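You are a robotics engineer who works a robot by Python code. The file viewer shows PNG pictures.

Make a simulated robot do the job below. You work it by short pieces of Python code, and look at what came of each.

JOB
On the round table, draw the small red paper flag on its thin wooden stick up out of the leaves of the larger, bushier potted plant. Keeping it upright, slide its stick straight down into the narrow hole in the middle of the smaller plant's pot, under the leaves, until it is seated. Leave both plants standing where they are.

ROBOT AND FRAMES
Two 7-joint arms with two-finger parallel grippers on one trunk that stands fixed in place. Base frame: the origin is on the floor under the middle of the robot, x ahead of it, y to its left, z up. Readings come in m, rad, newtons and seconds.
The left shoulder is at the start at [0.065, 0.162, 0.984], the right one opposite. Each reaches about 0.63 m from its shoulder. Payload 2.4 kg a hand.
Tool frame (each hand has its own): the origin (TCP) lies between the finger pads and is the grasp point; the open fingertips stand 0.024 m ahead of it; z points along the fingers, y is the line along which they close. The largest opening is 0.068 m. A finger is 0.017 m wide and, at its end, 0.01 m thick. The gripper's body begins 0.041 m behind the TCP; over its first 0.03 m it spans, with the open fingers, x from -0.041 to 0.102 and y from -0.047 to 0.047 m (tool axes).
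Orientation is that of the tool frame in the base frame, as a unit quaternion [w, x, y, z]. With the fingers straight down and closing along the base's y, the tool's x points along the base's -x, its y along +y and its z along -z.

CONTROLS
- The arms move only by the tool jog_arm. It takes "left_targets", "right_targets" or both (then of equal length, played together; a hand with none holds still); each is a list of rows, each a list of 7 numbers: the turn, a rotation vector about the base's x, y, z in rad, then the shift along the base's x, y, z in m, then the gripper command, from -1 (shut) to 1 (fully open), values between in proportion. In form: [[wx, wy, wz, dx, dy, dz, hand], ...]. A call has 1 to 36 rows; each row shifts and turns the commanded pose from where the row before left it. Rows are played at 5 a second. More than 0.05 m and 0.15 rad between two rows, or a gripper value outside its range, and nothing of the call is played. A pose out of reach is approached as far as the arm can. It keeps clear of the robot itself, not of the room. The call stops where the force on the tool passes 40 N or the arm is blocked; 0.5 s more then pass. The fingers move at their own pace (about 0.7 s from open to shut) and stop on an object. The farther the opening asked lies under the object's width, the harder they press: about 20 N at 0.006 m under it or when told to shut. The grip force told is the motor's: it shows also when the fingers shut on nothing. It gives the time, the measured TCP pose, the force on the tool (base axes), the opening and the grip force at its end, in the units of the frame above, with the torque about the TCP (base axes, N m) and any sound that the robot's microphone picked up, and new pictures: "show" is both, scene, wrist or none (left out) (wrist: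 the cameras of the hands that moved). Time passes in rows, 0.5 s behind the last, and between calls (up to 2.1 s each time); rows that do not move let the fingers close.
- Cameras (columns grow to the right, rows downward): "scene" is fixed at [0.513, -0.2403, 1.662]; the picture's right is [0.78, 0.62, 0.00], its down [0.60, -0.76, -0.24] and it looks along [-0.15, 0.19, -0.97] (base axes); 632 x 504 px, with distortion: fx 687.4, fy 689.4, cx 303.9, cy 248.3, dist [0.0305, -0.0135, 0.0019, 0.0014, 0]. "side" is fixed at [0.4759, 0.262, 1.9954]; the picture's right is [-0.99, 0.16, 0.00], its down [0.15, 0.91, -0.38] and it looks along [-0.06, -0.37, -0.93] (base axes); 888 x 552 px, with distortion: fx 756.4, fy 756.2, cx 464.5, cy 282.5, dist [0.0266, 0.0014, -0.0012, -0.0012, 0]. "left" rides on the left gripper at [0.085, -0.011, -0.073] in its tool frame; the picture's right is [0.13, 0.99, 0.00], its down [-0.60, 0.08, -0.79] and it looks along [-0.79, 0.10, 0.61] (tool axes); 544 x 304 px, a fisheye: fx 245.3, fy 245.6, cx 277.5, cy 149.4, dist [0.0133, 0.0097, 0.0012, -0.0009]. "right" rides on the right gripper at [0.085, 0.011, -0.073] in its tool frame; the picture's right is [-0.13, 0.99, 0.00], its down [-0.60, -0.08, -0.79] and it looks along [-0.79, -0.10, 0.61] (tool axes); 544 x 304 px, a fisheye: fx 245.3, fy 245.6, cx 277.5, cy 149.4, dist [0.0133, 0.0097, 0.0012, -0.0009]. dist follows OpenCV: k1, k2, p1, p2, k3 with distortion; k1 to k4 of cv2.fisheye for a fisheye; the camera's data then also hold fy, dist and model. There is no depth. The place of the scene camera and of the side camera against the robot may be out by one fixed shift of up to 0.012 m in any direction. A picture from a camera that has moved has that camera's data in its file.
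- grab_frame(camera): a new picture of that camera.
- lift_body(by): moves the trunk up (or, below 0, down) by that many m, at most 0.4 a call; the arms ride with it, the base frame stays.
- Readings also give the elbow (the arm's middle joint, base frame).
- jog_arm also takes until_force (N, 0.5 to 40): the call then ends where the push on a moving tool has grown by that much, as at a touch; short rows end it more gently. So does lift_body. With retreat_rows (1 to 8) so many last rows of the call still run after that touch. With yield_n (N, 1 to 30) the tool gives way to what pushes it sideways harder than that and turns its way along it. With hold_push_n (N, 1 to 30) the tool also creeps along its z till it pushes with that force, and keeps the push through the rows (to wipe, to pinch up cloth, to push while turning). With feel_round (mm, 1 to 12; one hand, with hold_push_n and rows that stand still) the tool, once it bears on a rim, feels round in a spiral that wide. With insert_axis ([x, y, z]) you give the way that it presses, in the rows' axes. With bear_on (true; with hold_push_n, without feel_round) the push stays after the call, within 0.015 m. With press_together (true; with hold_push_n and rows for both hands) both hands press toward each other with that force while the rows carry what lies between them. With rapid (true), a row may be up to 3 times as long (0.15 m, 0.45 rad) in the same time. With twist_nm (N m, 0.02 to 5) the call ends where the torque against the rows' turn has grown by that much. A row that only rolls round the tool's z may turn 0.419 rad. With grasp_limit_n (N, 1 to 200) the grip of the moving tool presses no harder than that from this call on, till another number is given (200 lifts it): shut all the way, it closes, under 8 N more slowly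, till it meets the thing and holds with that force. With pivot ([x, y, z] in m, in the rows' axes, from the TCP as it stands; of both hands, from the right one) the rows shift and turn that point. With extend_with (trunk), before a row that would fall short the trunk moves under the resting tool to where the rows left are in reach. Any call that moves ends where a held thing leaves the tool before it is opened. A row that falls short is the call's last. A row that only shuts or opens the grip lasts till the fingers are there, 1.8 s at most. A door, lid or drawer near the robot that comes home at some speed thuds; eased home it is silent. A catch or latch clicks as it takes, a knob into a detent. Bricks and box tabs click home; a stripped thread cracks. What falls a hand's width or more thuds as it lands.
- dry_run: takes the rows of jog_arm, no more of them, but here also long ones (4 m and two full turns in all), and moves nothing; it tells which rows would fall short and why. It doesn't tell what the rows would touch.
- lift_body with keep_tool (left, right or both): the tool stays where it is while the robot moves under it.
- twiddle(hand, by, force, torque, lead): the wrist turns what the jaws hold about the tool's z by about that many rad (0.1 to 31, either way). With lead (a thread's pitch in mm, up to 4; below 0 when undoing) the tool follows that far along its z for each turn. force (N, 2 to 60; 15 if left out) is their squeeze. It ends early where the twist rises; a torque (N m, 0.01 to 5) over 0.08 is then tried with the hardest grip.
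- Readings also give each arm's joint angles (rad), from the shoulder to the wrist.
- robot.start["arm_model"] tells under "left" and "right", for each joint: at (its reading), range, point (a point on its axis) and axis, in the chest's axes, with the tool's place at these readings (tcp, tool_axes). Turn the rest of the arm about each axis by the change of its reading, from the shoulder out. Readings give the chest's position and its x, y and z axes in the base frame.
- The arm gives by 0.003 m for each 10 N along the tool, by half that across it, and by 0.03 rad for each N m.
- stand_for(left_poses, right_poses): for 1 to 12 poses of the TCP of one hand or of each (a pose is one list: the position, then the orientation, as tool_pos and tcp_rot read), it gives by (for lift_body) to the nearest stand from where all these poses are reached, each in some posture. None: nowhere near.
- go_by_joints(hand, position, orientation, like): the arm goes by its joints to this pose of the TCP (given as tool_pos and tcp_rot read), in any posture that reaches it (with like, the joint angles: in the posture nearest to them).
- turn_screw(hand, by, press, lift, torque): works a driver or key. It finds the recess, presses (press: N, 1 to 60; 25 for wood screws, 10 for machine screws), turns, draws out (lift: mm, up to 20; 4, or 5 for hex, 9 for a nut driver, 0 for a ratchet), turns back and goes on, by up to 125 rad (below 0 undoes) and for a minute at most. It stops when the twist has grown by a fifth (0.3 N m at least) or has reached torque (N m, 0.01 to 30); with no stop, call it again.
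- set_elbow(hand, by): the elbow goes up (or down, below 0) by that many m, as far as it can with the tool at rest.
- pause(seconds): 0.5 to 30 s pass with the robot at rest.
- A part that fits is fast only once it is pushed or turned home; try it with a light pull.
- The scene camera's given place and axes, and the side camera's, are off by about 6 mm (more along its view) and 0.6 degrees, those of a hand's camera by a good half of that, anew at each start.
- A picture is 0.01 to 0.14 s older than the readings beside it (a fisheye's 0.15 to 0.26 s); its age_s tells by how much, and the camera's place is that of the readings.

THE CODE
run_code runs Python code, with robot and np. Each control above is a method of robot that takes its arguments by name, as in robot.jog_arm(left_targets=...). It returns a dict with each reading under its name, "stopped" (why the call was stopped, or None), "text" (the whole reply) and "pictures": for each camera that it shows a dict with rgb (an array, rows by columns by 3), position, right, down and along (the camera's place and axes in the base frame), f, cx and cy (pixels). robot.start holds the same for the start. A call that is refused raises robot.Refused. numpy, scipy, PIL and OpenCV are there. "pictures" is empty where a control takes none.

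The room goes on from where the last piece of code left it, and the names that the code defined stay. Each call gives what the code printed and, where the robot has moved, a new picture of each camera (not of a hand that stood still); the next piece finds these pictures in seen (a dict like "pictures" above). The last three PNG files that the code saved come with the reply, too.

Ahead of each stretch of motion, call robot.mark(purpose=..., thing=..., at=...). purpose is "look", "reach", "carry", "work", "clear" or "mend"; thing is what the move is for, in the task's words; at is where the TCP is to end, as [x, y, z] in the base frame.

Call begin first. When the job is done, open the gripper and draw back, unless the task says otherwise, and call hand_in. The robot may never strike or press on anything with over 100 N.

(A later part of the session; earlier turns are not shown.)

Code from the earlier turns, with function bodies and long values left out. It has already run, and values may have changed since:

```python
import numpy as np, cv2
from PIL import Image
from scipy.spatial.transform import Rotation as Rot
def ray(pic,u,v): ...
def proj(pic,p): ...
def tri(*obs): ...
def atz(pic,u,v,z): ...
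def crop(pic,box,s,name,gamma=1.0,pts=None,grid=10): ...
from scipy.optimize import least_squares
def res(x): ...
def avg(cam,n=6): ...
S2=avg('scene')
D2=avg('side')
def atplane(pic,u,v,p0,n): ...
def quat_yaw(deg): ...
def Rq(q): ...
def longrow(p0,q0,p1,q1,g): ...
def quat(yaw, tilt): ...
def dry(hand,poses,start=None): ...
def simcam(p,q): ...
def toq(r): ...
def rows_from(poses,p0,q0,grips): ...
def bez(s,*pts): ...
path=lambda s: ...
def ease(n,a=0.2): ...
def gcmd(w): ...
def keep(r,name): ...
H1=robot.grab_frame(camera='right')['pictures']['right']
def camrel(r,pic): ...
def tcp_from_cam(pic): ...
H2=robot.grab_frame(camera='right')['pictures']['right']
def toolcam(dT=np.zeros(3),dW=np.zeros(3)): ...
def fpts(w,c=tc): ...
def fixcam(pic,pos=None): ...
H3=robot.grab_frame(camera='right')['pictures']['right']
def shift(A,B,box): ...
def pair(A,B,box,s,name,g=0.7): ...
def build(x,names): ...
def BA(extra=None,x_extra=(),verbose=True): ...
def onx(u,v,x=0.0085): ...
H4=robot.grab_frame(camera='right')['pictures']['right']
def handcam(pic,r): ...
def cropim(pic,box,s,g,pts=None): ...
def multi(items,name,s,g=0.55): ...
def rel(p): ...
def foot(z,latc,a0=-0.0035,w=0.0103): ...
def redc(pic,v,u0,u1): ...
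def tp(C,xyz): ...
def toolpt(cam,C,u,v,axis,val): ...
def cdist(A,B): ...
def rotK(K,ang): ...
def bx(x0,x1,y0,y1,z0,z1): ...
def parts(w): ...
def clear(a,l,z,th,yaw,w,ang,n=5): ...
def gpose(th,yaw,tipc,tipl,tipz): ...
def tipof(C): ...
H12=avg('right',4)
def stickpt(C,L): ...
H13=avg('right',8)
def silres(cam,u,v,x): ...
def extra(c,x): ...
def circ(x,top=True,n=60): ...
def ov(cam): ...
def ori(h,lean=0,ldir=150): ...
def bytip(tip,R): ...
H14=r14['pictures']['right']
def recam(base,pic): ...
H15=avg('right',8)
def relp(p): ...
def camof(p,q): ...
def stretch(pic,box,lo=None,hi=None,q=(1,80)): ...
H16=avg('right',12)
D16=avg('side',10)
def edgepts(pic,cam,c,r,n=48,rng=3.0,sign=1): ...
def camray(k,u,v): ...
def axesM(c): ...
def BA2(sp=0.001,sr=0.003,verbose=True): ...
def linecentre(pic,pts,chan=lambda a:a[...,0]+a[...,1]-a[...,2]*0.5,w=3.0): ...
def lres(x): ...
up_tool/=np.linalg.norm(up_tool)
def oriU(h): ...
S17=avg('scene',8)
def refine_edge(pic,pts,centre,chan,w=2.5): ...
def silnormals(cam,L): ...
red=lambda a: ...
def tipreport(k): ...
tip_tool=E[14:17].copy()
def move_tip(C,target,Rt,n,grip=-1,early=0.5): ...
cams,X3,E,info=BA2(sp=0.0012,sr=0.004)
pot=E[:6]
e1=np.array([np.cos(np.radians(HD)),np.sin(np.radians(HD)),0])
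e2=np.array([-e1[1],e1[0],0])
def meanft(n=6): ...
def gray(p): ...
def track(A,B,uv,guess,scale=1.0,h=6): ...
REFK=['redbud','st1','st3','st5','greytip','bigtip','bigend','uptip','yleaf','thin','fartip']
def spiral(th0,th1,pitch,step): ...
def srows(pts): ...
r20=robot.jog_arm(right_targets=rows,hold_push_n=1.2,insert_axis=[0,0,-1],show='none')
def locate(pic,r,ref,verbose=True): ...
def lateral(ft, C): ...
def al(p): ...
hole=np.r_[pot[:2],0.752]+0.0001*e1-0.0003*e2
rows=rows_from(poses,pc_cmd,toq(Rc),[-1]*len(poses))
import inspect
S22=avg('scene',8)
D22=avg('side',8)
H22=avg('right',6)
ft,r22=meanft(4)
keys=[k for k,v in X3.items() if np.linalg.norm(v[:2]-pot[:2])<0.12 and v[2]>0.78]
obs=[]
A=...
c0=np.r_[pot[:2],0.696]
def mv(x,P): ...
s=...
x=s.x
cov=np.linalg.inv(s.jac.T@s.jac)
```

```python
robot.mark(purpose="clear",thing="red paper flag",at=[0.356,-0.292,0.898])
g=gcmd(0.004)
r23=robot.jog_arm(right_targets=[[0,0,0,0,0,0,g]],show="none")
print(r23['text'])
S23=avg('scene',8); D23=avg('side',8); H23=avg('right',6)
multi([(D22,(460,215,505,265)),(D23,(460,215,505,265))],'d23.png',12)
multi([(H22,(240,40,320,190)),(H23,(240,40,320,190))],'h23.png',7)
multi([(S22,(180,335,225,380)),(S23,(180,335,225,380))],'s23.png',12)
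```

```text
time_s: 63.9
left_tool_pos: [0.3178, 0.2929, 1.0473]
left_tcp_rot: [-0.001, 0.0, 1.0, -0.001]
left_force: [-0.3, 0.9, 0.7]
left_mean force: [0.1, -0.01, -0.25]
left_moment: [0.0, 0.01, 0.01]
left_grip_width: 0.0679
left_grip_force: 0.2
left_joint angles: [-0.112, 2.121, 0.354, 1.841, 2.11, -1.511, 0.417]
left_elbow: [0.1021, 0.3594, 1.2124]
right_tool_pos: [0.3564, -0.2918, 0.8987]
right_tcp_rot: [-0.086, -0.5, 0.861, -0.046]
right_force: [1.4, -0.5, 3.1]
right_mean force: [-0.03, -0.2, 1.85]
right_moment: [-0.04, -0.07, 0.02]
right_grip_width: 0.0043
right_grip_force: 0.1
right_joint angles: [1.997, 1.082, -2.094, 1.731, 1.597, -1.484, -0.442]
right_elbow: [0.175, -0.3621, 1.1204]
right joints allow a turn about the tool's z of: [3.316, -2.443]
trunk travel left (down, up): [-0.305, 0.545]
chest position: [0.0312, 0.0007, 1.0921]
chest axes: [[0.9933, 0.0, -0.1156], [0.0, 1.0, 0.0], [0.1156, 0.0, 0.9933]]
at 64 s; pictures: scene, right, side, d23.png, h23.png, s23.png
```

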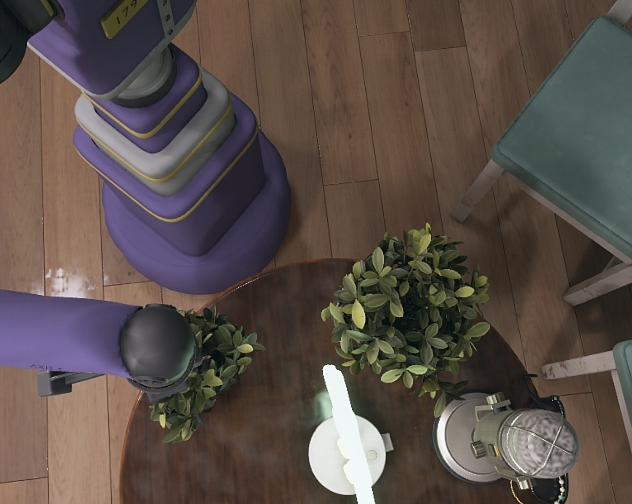

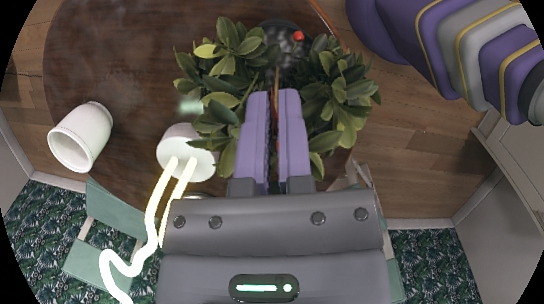

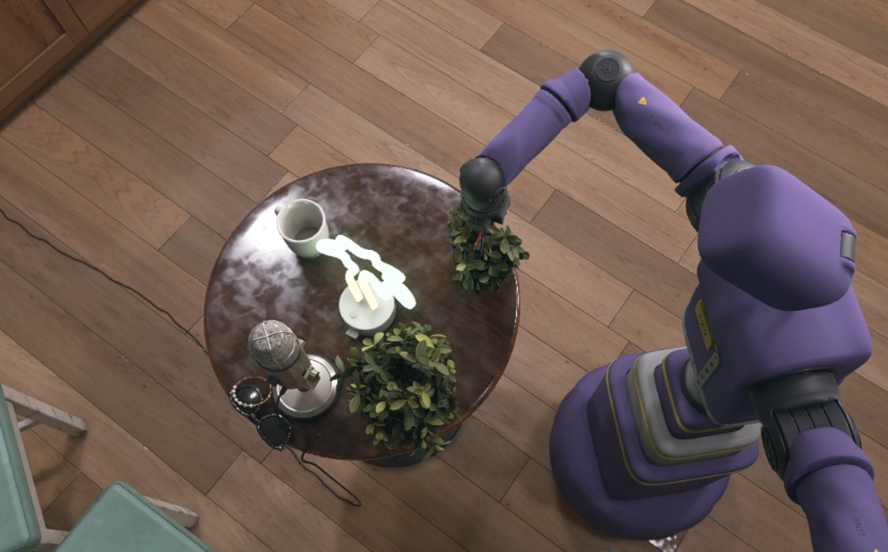

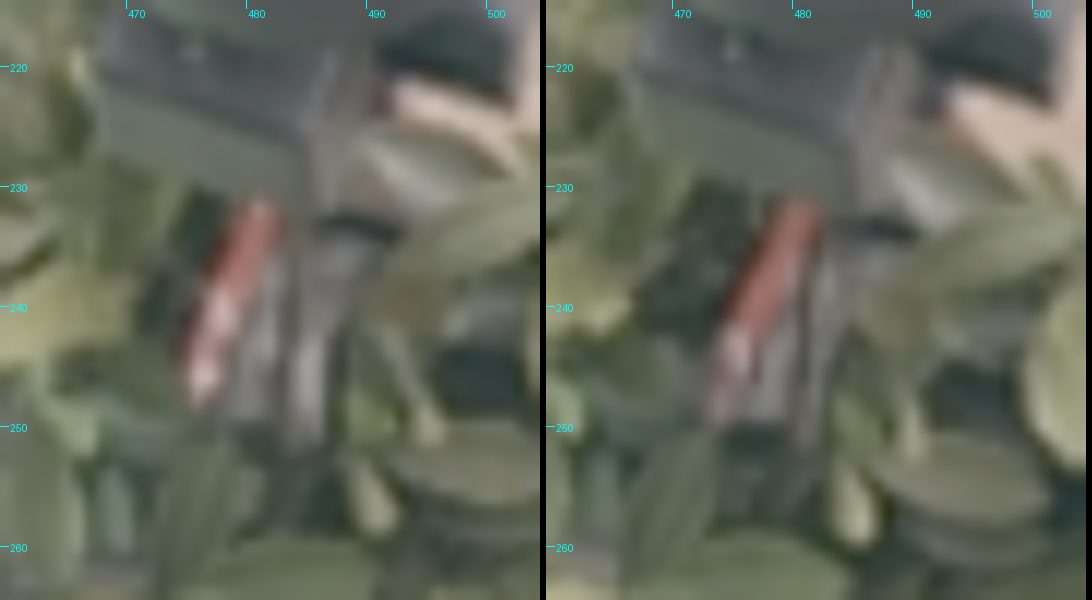

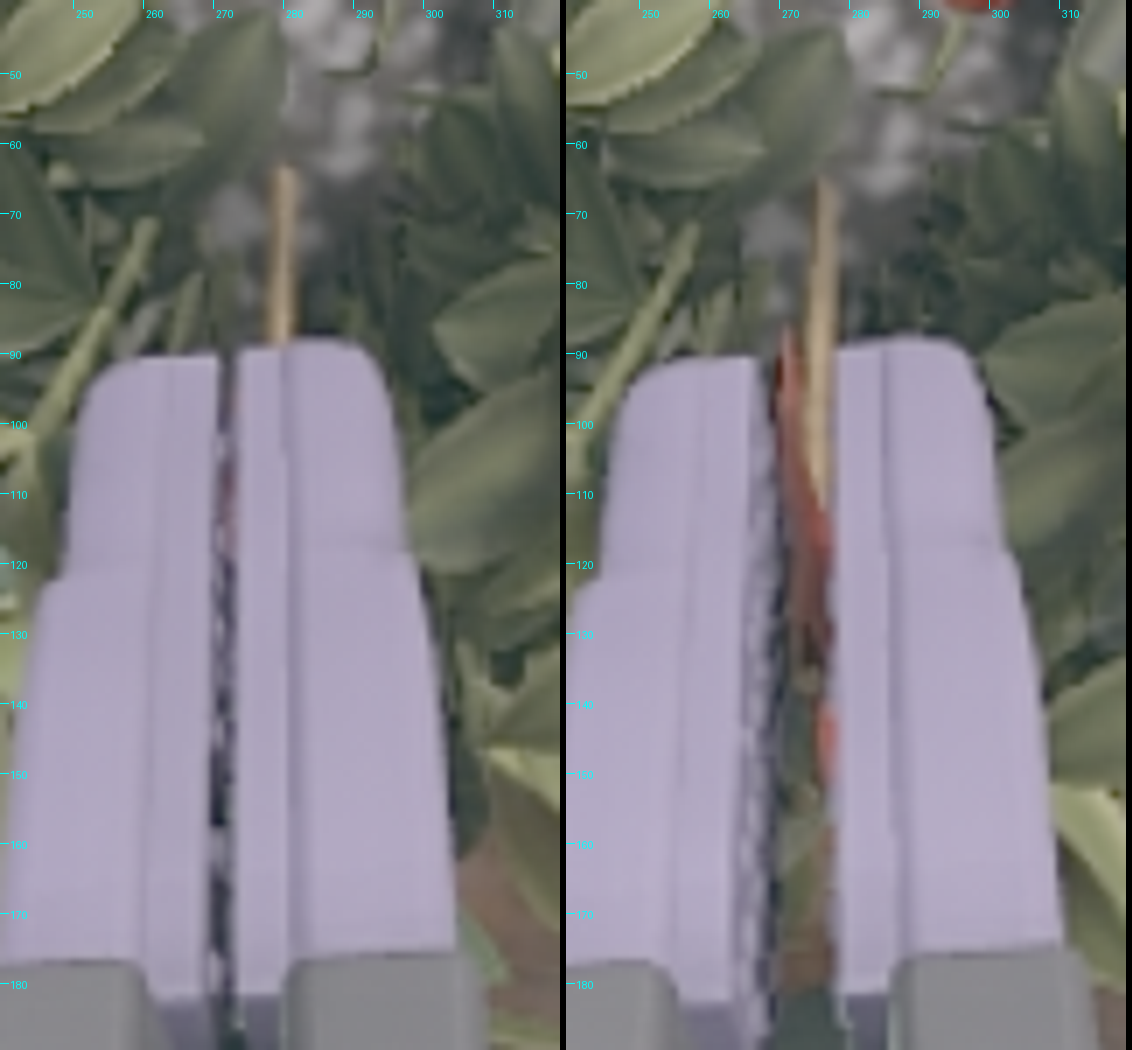

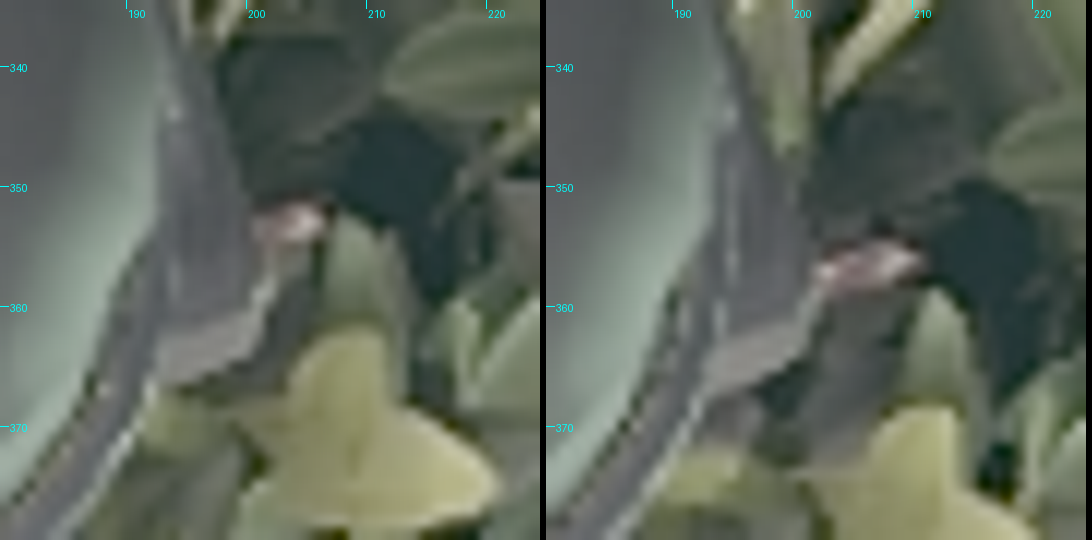

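```python
def plantpose(SB,DB,x0,thr=0.85,verbose=False):
    obs=[]
    for cn,A,B in (('S',S17,SB),('D',D16,DB)):
        for k in keys:
            u=proj(cams[cn],X3[k]); g=proj(cams[cn],mv(x0,X3[k])); p,c=track(A,B,u,g,1.0,5)
            if verbose: print(cn,k,(p-u).round(2),round(c,3))
            if c>thr: obs.append((cn,k,p))
    s=least_squares(lambda x:np.r_[np.concatenate([(proj(cams[cn],mv(x,X3[k]))-p)/0.2 for cn,k,p in obs]),x[:3]/0.01,x[3:]/0.2],x0,x_scale=0.001,loss='cauchy')
    x=s.x
    print(len(obs),'shift mm',x[:3]*1000,'rot deg',np.degrees(x[3:]),'about e1,e2',np.degrees(x[3:]@e1),np.degrees(x[3:]@e2))
    print([al(mv(x,np.r_[pot[:2],z])) for z in (0.696,0.775,0.88)])
    return x
x23=plantpose(S23,D23,np.array([0.003,0,0,0,0,np.radians(-6)]))
x23=plantpose(S23,D23,x23)
for a,b in (((206.5,353),(476,248)),((210.5,356),(474,249.5))):
    p,e=tri((cams['S'],*a),(cams['D'],*b)); print(al(p),e)
C23=handcam(H23,r23)
for z in (0.886,0.878,0.862,0.854):
    print(z,[proj(C23,np.r_[pot[:2],z]+a*e1).round(1) for a in (0.021,0,-0.035)])
crop(H23,(255,75,295,165),12,'h23c.png',0.6,grid=5)
```

```text
15 shift mm [ 6.0301 -1.6149 -0.3678] rot deg [-0.3675 -0.4944 -7.0012] about e1,e2 0.6090609932694354 -0.09237162291755642
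[(-1.4, 6.1, 0.696), (-1.6, 5.3, 0.775), (-1.8, 4.1, 0.88)]
14 shift mm [ 6.2649 -1.9374 -0.2487] rot deg [-0.4604 -0.5578 -6.9049] about e1,e2 0.7086705120520401 -0.14464884447026763
[(-1.2, 6.4, 0.696), (-1.5, 5.5, 0.775), (-1.8, 4.2, 0.88)]
(-36.9, 1.9, 0.87) [8.650136201940567e-05, 8.65013620194283e-05]
(-38.8, 5.4, 0.865) [0.0007303792718216183, 0.0007303792718216357]
0.886 [array([273.3, 109.8]), array([279.8, 142.6]), array([288.1, 184.6])]
0.878 [array([273.7, 101.5]), array([279.9, 133.5]), array([287.9, 175.4])]
0.862 [array([274.6,  87.4]), array([280.1, 117.6]), array([287.6, 158.6])]
0.854 [array([274.9,  81.4]), array([280.2, 110.6]), array([287.4, 151. ])]
at 64 s; pictures: h23c.png
```

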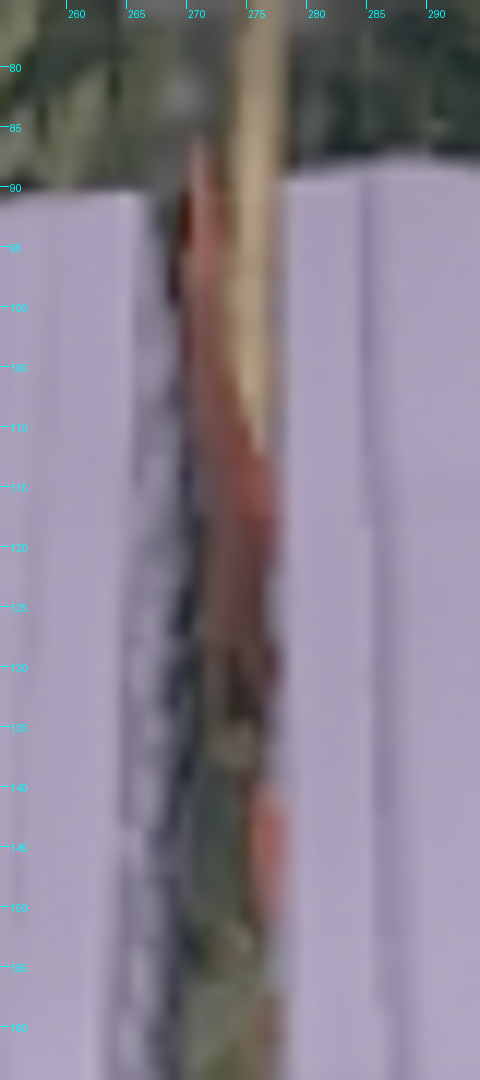

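```python
dz=np.array([2,4,6,7,9,12,16,19,18,14,9,4])/1000
ds=np.array([0,0,0,0,0,2,6,11,15,14,9,3])/1000
gs=[g]*6+[-0.5,0,0.5,1,1,1]
rows=[[0,0,0,float(s*e1[0]),float(s*e1[1]),float(z),float(k)] for s,z,k in zip(ds,dz,gs)]
end=np.array(r23['right_tool_pos'])+np.array(rows)[:,3:6].sum(0); print(end)
d=robot.dry_run(right_targets=rows); print(d['text'])
```

```text
[ 0.3282 -0.3448  1.0187]
every row is in reach
at 64 s; pictures: scene, side
```

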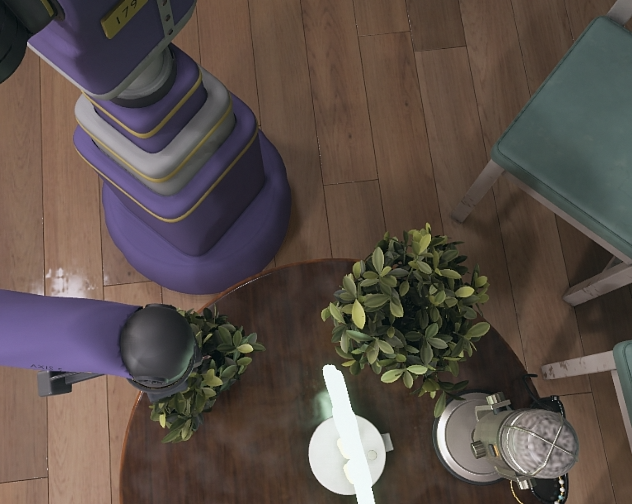

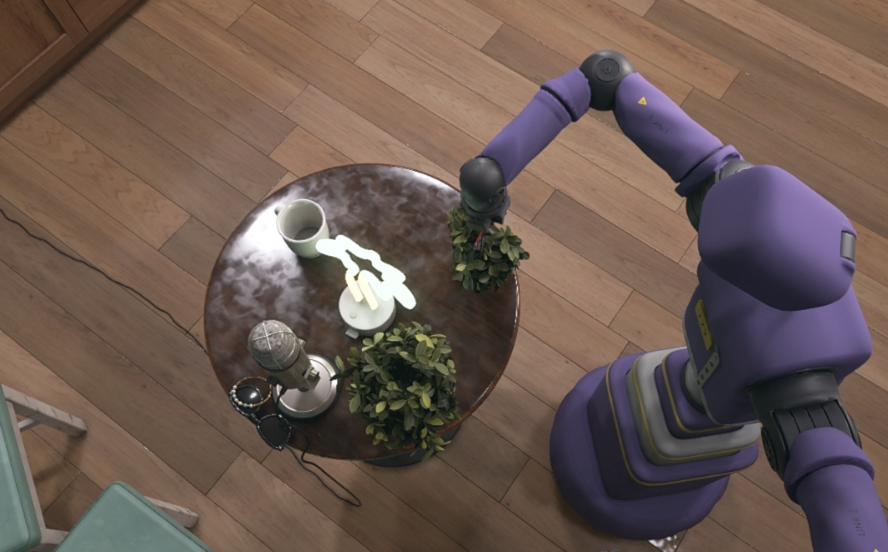

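```python
robot.mark(purpose="clear",thing="red paper flag",at=[float(v) for v in end.round(3)])
r24=robot.jog_arm(right_targets=rows,show="none")
print(r24['text'])
S24=avg('scene',8); D24=avg('side',8); H24=avg('right',8)
x24=plantpose(S24,D24,x23)
crop(H24,(220,40,340,170),8,'h24.png',0.6)
multi([(D24,(455,205,515,270))],'d24.png',14)
multi([(S24,(150,330,230,395))],'s24.png',12)
```

```text
time_s: 66.8
left_tool_pos: [0.3179, 0.2927, 1.0474]
left_tcp_rot: [-0.001, 0.0, 1.0, -0.001]
left_force: [-0.8, -0.8, -0.5]
left_moment: [0.0, -0.01, 0.0]
left_grip_width: 0.0679
left_grip_force: 0.2
left_joint angles: [-0.113, 2.122, 0.356, 1.841, 2.11, -1.51, 0.415]
left_elbow: [0.1021, 0.3594, 1.2124]
right_tool_pos: [0.3281, -0.3447, 1.0185]
right_tcp_rot: [-0.088, -0.5, 0.86, -0.045]
right_force: [-0.1, -1.3, 0.2]
right_moment: [-0.01, 0.0, -0.02]
right_grip_width: 0.0679
right_grip_force: 0.1
right_joint angles: [2.285, 1.257, -1.941, 1.691, 1.658, -1.915, -0.663]
right_elbow: [0.1336, -0.3812, 1.1361]
right joints allow a turn about the tool's z of: [3.665, -2.269]
trunk travel left (down, up): [-0.305, 0.545]
chest position: [0.031, 0.0004, 1.0921]
chest axes: [[0.9933, 0.0, -0.1154], [0.0, 1.0, 0.0002], [0.1154, -0.0002, 0.9933]]
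22 shift mm [ 5.5833 -1.9105 -0.2162] rot deg [-0.3089 -0.2999 -7.343 ] about e1,e2 0.4098020267548674 -0.13192413958465757
[(-0.9, 5.8, 0.696), (-1.2, 5.3, 0.775), (-1.4, 4.5, 0.88)]
at 67 s; pictures: scene, right, side, h24.png, d24.png, s24.png
```

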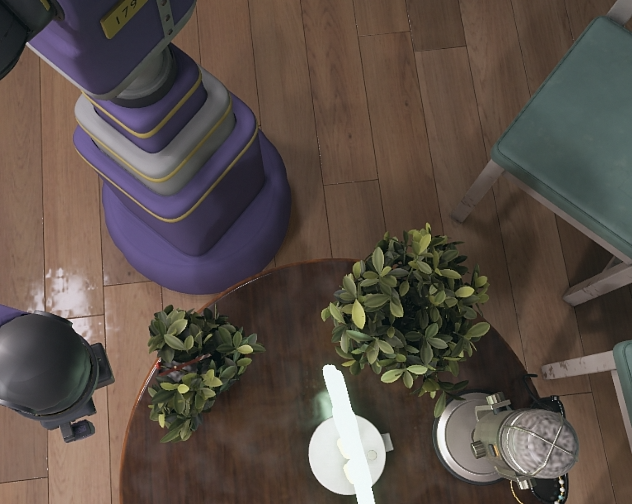

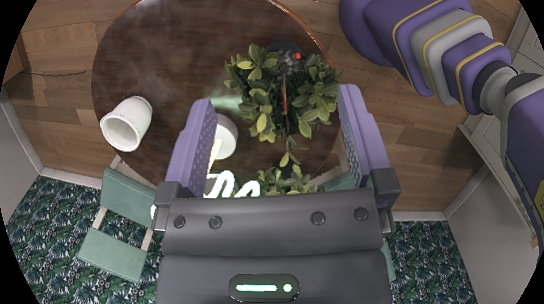

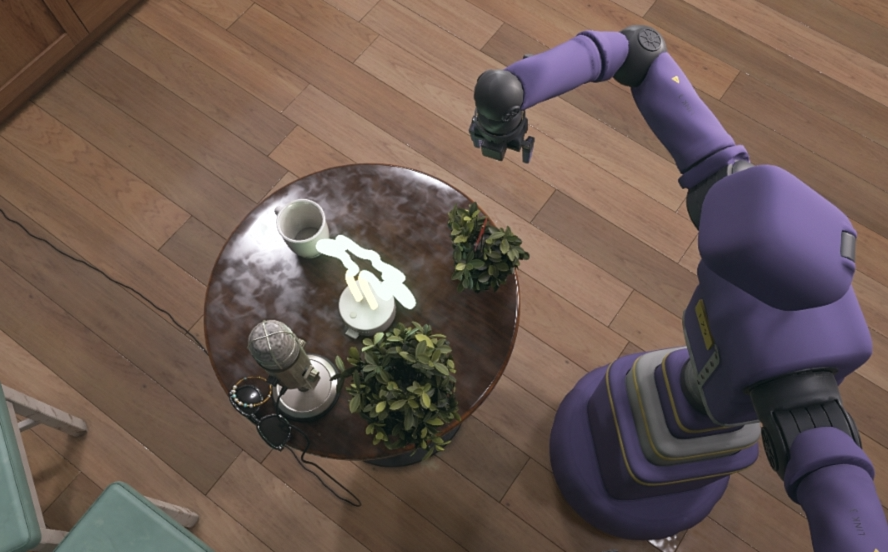

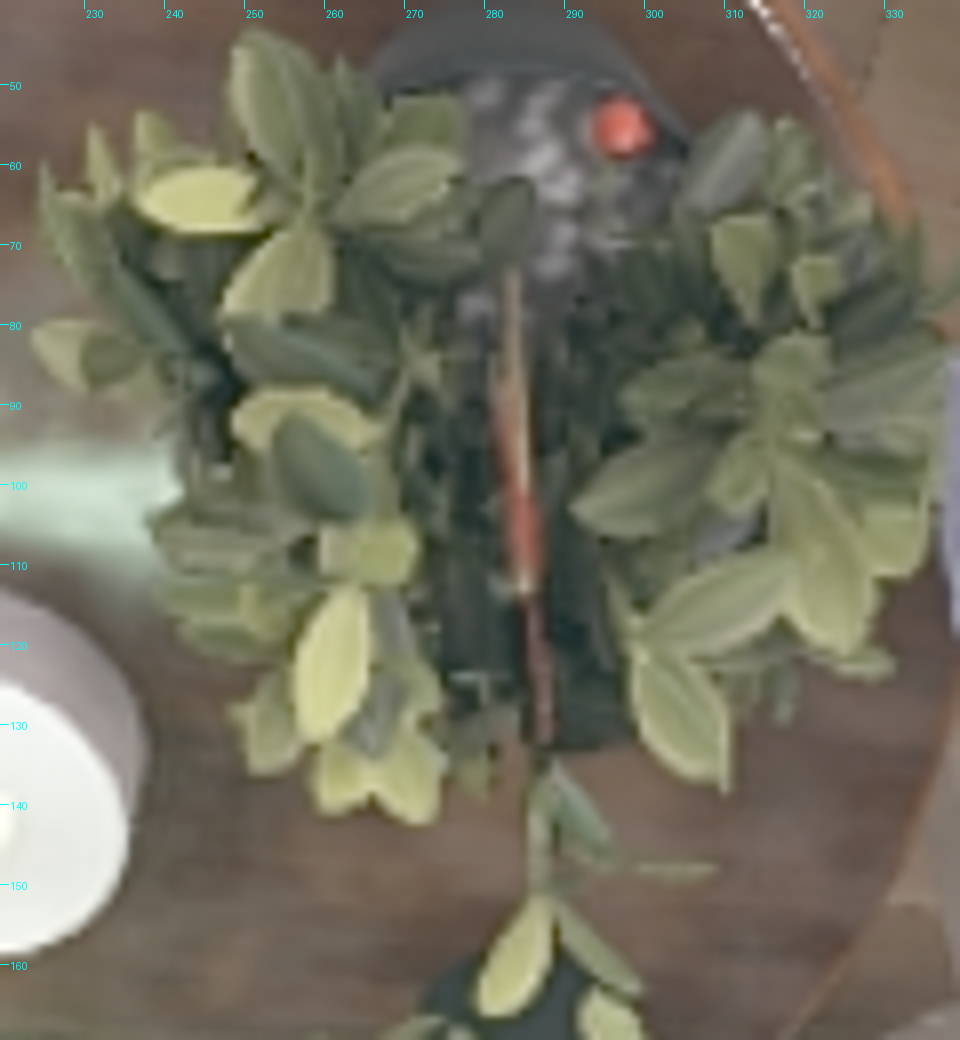

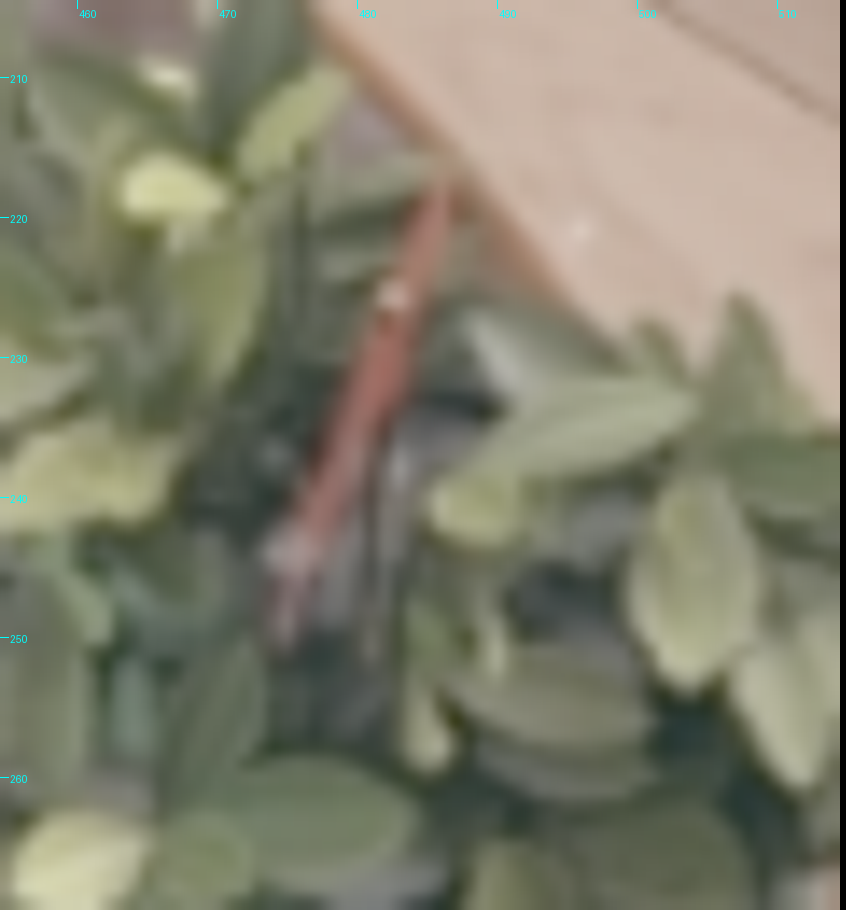

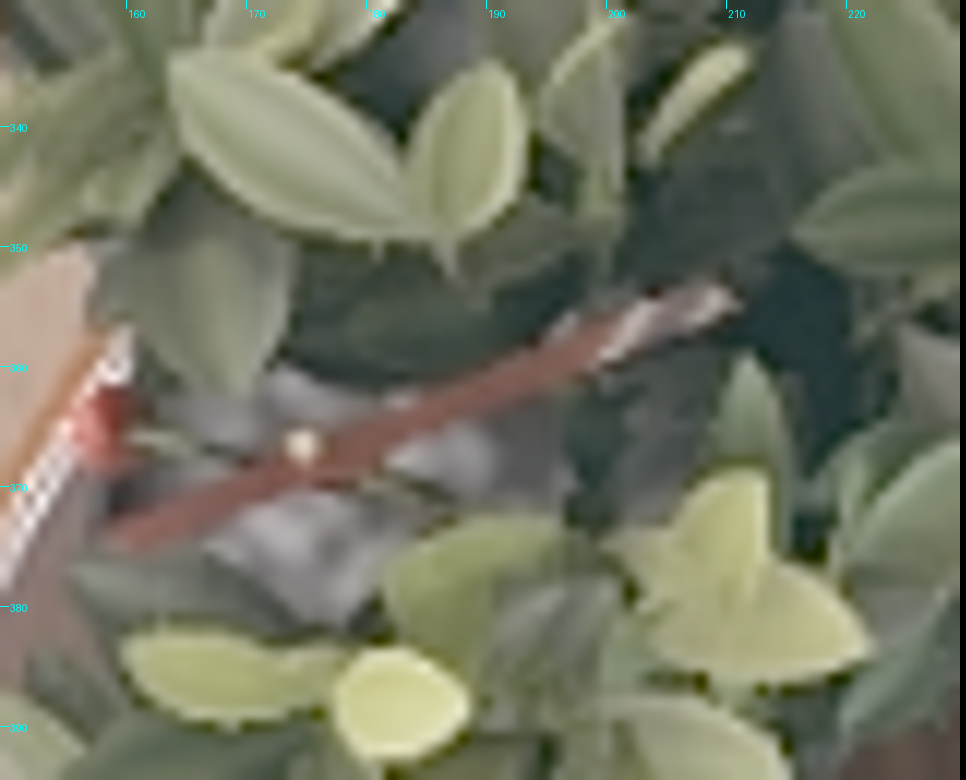

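```python
C24=handcam(H24,r24)
oS=(cams['S'],174.7,366.4); oD=(cams['D'],482.6,225.6); oH=(C24,285.0,112.3)
for o in ((oS,oD),(oS,oH),(oD,oH),(oS,oD,oH)):
    p,e=tri(*o); print(al(p),p.round(4),np.round(np.array(e)*1000,2))
top=p
ctr=mv(x24,np.r_[pot[:2],0.7755]); print('pot centre now',ctr.round(4),al(ctr),'proj',proj(C24,ctr))
v=top-ctr; print('lean deg',np.degrees(np.arccos(v[2]/np.linalg.norm(v))),'top over soil',v[2],'depth',0.149-np.linalg.norm(v))
print('source top',X3['top'])
# other things against the start
for n,box in dict(lamp=(305,410,395,500),mic=(430,385,580,500),big=(325,225,490,390)).items(): print(n,shift(S2,S24,box))
for n,box in dict(mug=(272,195,330,260),glasses=(228,375,295,450),mic=(245,318,340,420),big=(345,320,460,455)).items(): print(n,shift(D2,D24,box))
```

```text
(-0.8, 3.1, 0.882) [ 0.3657 -0.2803  0.8824] [0.09 0.09]
(-0.6, 3.2, 0.881) [ 0.3657 -0.2805  0.8811] [0.18 0.18]
(-0.3, 3.2, 0.881) [ 0.3656 -0.2808  0.8815] [0.08 0.08]
(-0.5, 3.2, 0.881) [ 0.3657 -0.2806  0.8815] [0.27 0.16 0.18]
pot centre now [ 0.3679 -0.281   0.7753] (-1.2, 5.3, 0.775) proj [282.7401  73.9327]
lean deg 1.2005336755153655 top over soil 0.10617222019115258 depth 0.0428044686541859
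source top [ 0.5211 -0.055   0.8785]
lamp (array([ 0.02, -0.03], dtype=float32), 1.0)
mic (array([ 0.01, -0.02], dtype=float32), 0.989)
big (array([-0.46,  0.45], dtype=float32), 0.791)
mug (array([-0.01,  0.02], dtype=float32), 1.0)
glasses (array([-0.  , -0.01], dtype=float32), 0.999)
mic (array([0.08, 0.15], dtype=float32), 0.977)
big (array([ 0.74, -0.27], dtype=float32), 0.875)
at 67 s; pictures: none, as the robot has not moved
```

```python
pf,e=tri((cams['S'],211,354.6),(cams['D'],474.4,251.2)); print('far bottom',al(pf),e)
pn,e=tri((cams['S'],158.3,373.8),(cams['D'],486.3,216.5)); print('near top',al(pn),e)
u=(top-ctr)/np.linalg.norm(top-ctr); h=pf-top; h-=u*(h@u); L=np.linalg.norm(h); h/=L; print('len',L,'heading',np.degrees(np.arctan2(h[1],h[0])),'drop',(pf-top)@u)
zb=(pf-top)@u
edge=[top+u*zb+h*a for a in np.linspace(-0.021,L,8)]
def back(P): return c0+Rot.from_rotvec(x24[3:]).inv().apply(P-c0-x24[:3])
ep=[atz(cams['D'],473,250.5,z) for z in (0.80,0.82,0.84,0.85,0.86)]
print([al(p) for p in ep])
multi([(S24,(165,335,235,385),[proj(cams['S'],p) for p in edge+ep]),(S17,(160,330,230,380),[proj(cams['S'],back(p)) for p in edge+ep])],'a.png',10,0.45)
multi([(D24,(458,215,500,268),[proj(cams['D'],p) for p in edge]),(D16,(462,215,504,268),[proj(cams['D'],back(p)) for p in edge])],'b.png',14,0.45)
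multi([(H24,(260,75,312,150),[proj(C24,p) for p in edge+ep]),(H24,(260,75,312,150))],'c.png',12,0.4)
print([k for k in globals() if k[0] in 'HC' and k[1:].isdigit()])
```

```text
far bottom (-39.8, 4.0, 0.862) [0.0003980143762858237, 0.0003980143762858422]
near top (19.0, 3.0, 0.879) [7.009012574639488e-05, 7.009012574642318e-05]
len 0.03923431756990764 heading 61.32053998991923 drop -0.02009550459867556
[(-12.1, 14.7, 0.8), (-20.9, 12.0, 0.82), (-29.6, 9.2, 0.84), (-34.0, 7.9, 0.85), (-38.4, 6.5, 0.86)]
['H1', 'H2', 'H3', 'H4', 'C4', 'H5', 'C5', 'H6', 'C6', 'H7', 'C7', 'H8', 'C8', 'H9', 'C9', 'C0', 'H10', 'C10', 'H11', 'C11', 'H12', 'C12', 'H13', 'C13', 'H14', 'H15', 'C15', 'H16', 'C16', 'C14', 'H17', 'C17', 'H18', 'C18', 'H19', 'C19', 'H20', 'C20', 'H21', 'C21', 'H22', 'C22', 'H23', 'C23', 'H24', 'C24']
at 67 s; pictures: a.png, b.png, c.png
```

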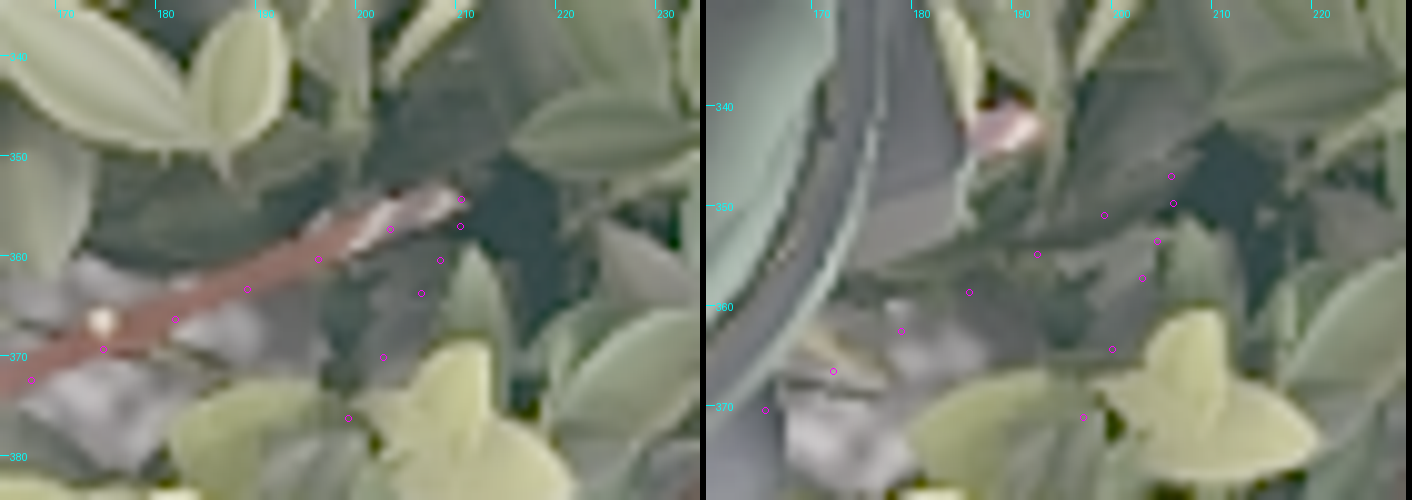

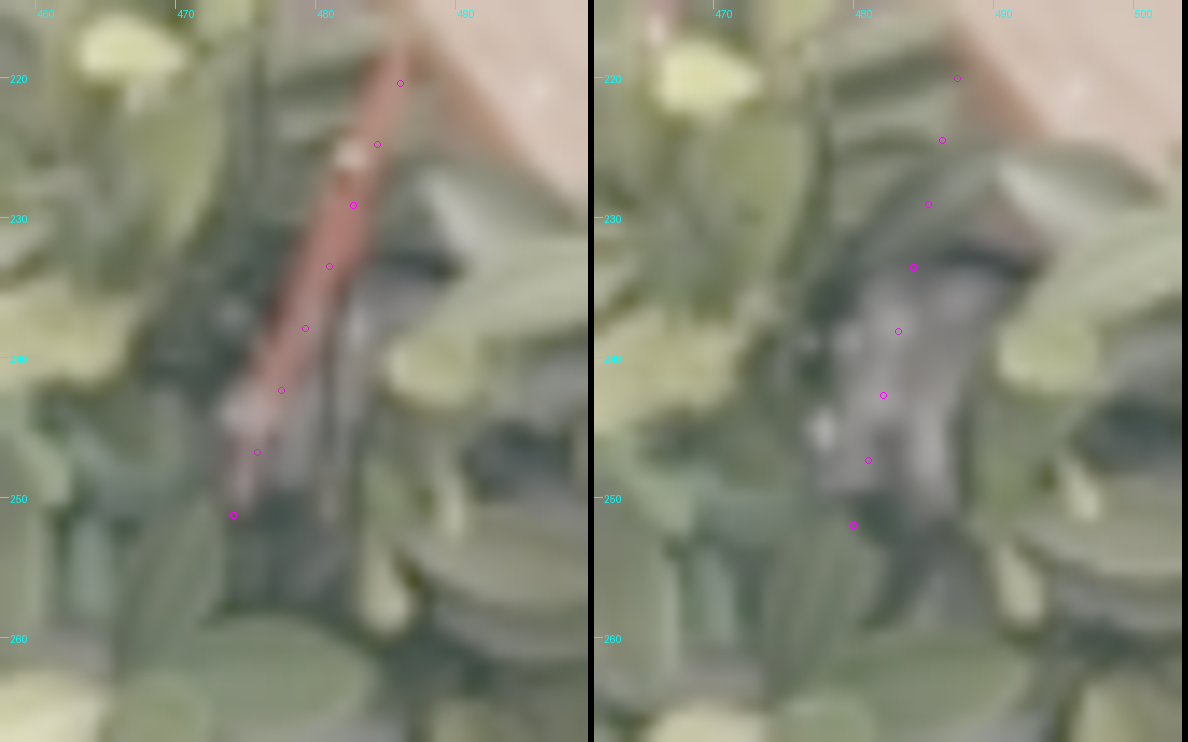

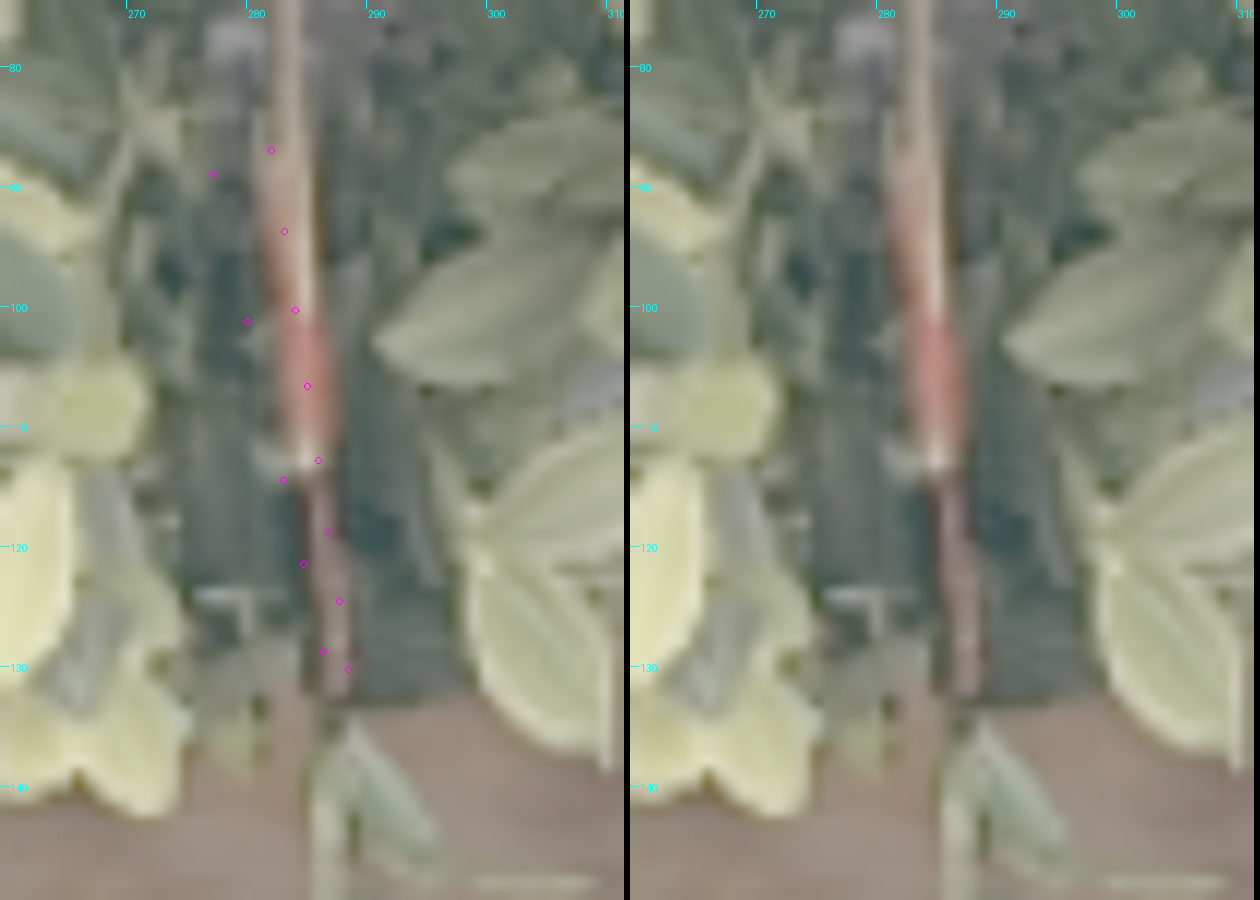

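```python
L24=avg('left',8)
print(proj(L24,top),proj(L24,np.r_[0.521,-0.055,0.775]))
Image.fromarray((255*(L24['rgb']/255)**0.6).astype(np.uint8)).resize((1632,912),Image.BICUBIC).save('l24.png')
ims=[(255*(np.asarray(h_['rgb'],float)/255)**0.55).astype(np.uint8) for h_ in (H1,H2,H3,H4,H12,H13,H14,H15,H16)]
Image.fromarray(np.vstack([np.hstack(ims[i:i+3]) for i in (0,3,6)])).save('old.png')
```

```text
[-33.7436  65.6026] [96.5758 87.3797]
at 67 s; pictures: l24.png, old.png
```

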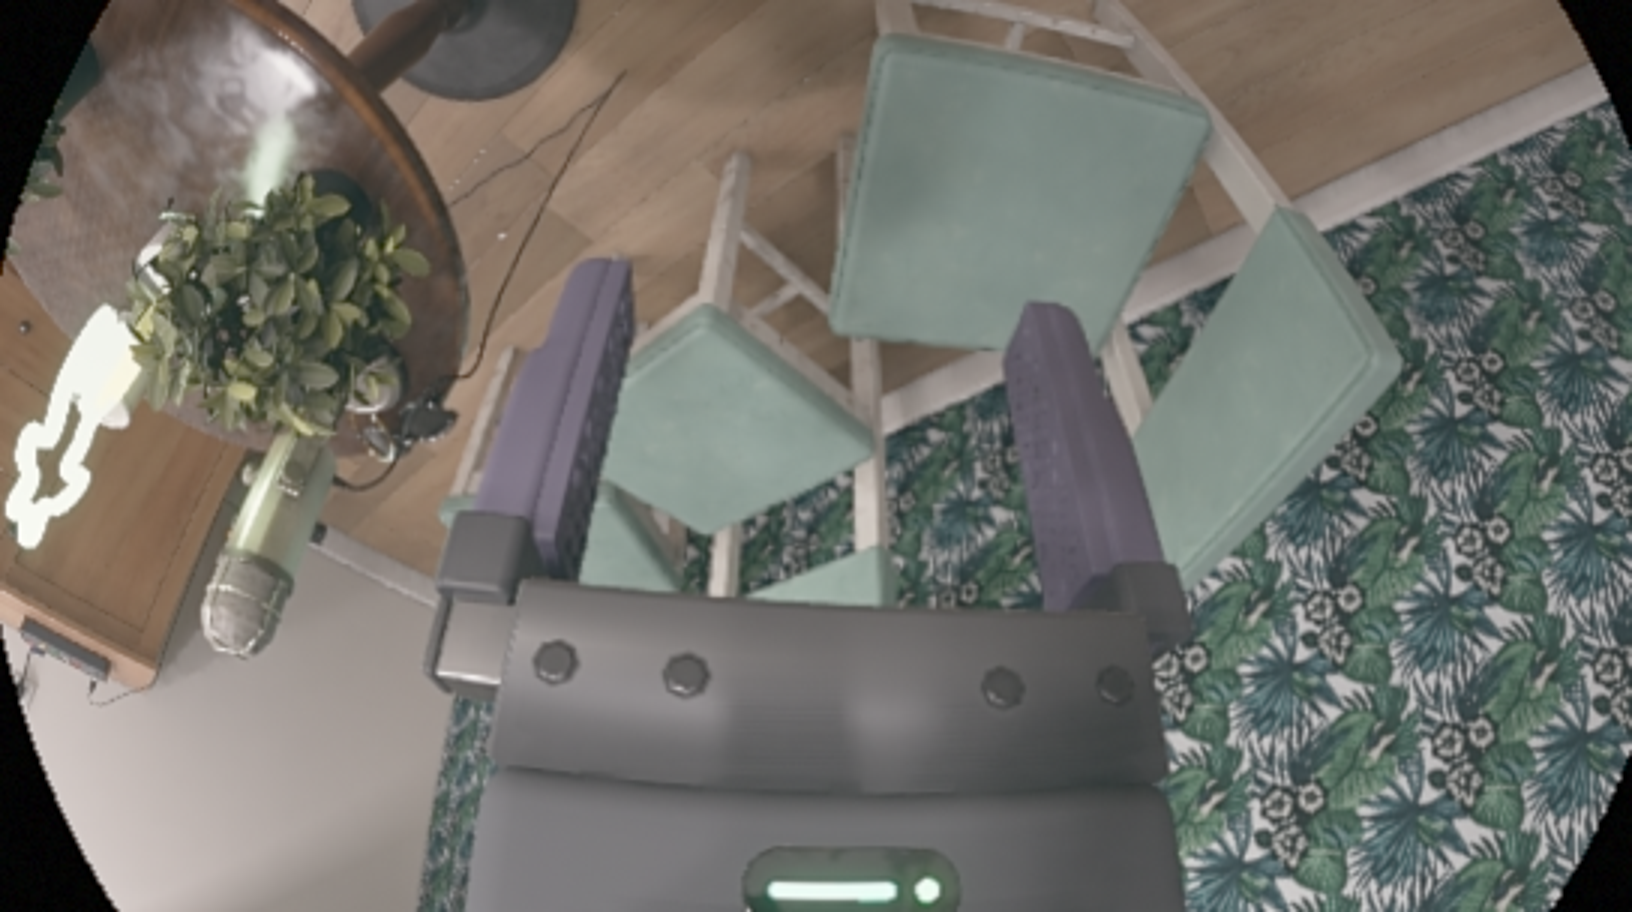

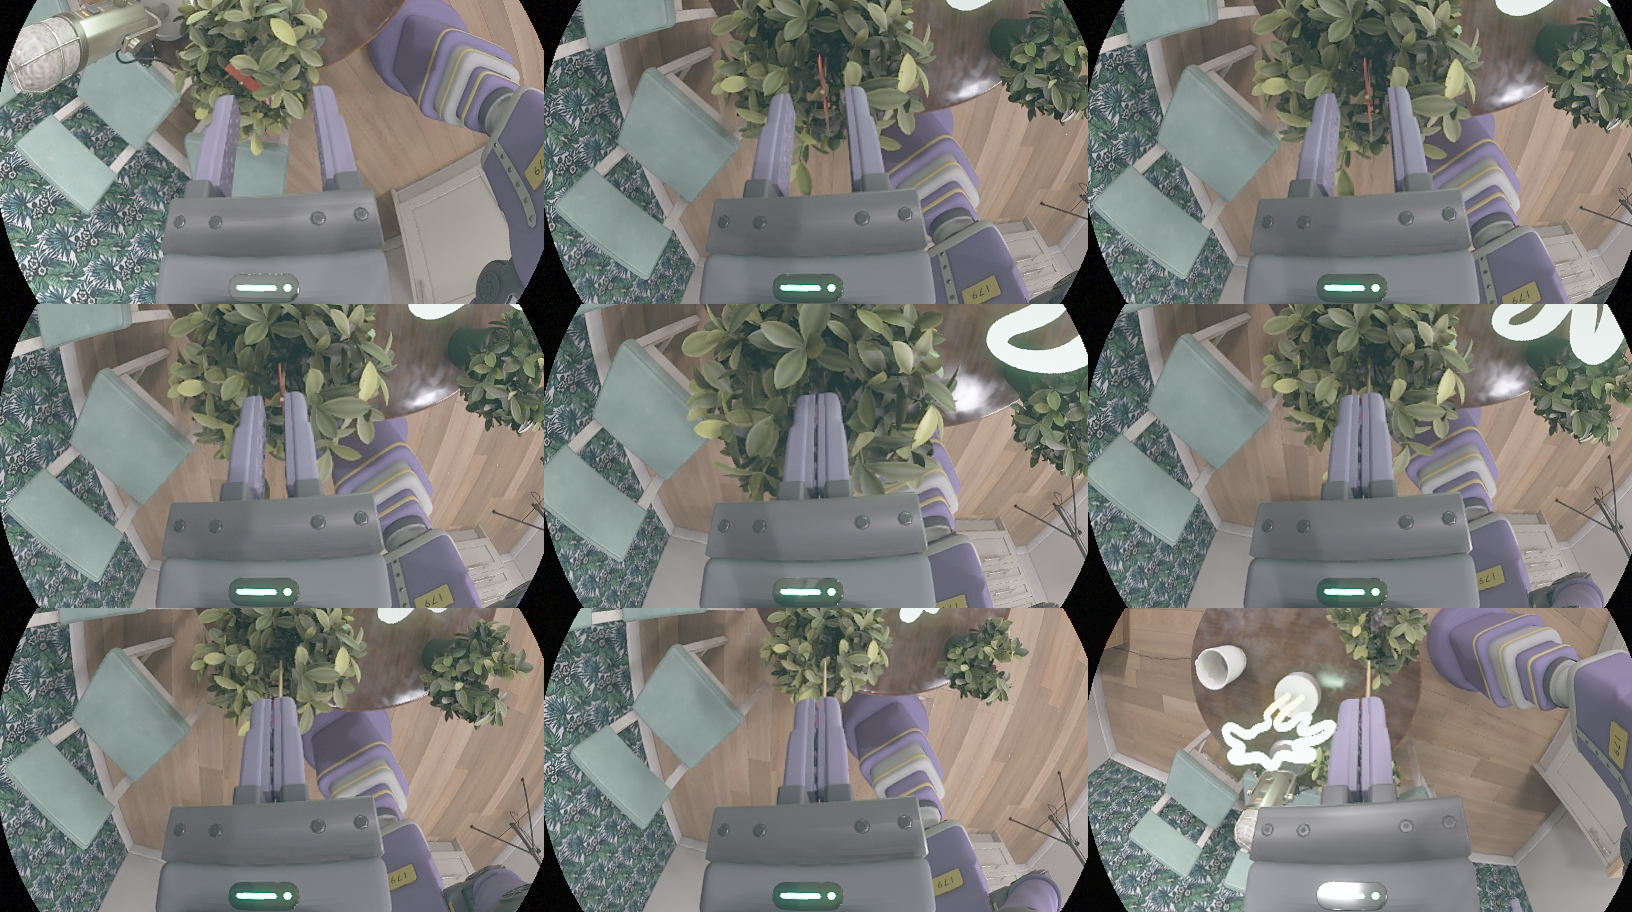

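Request:
hand_in()

```text
Handed in.
```

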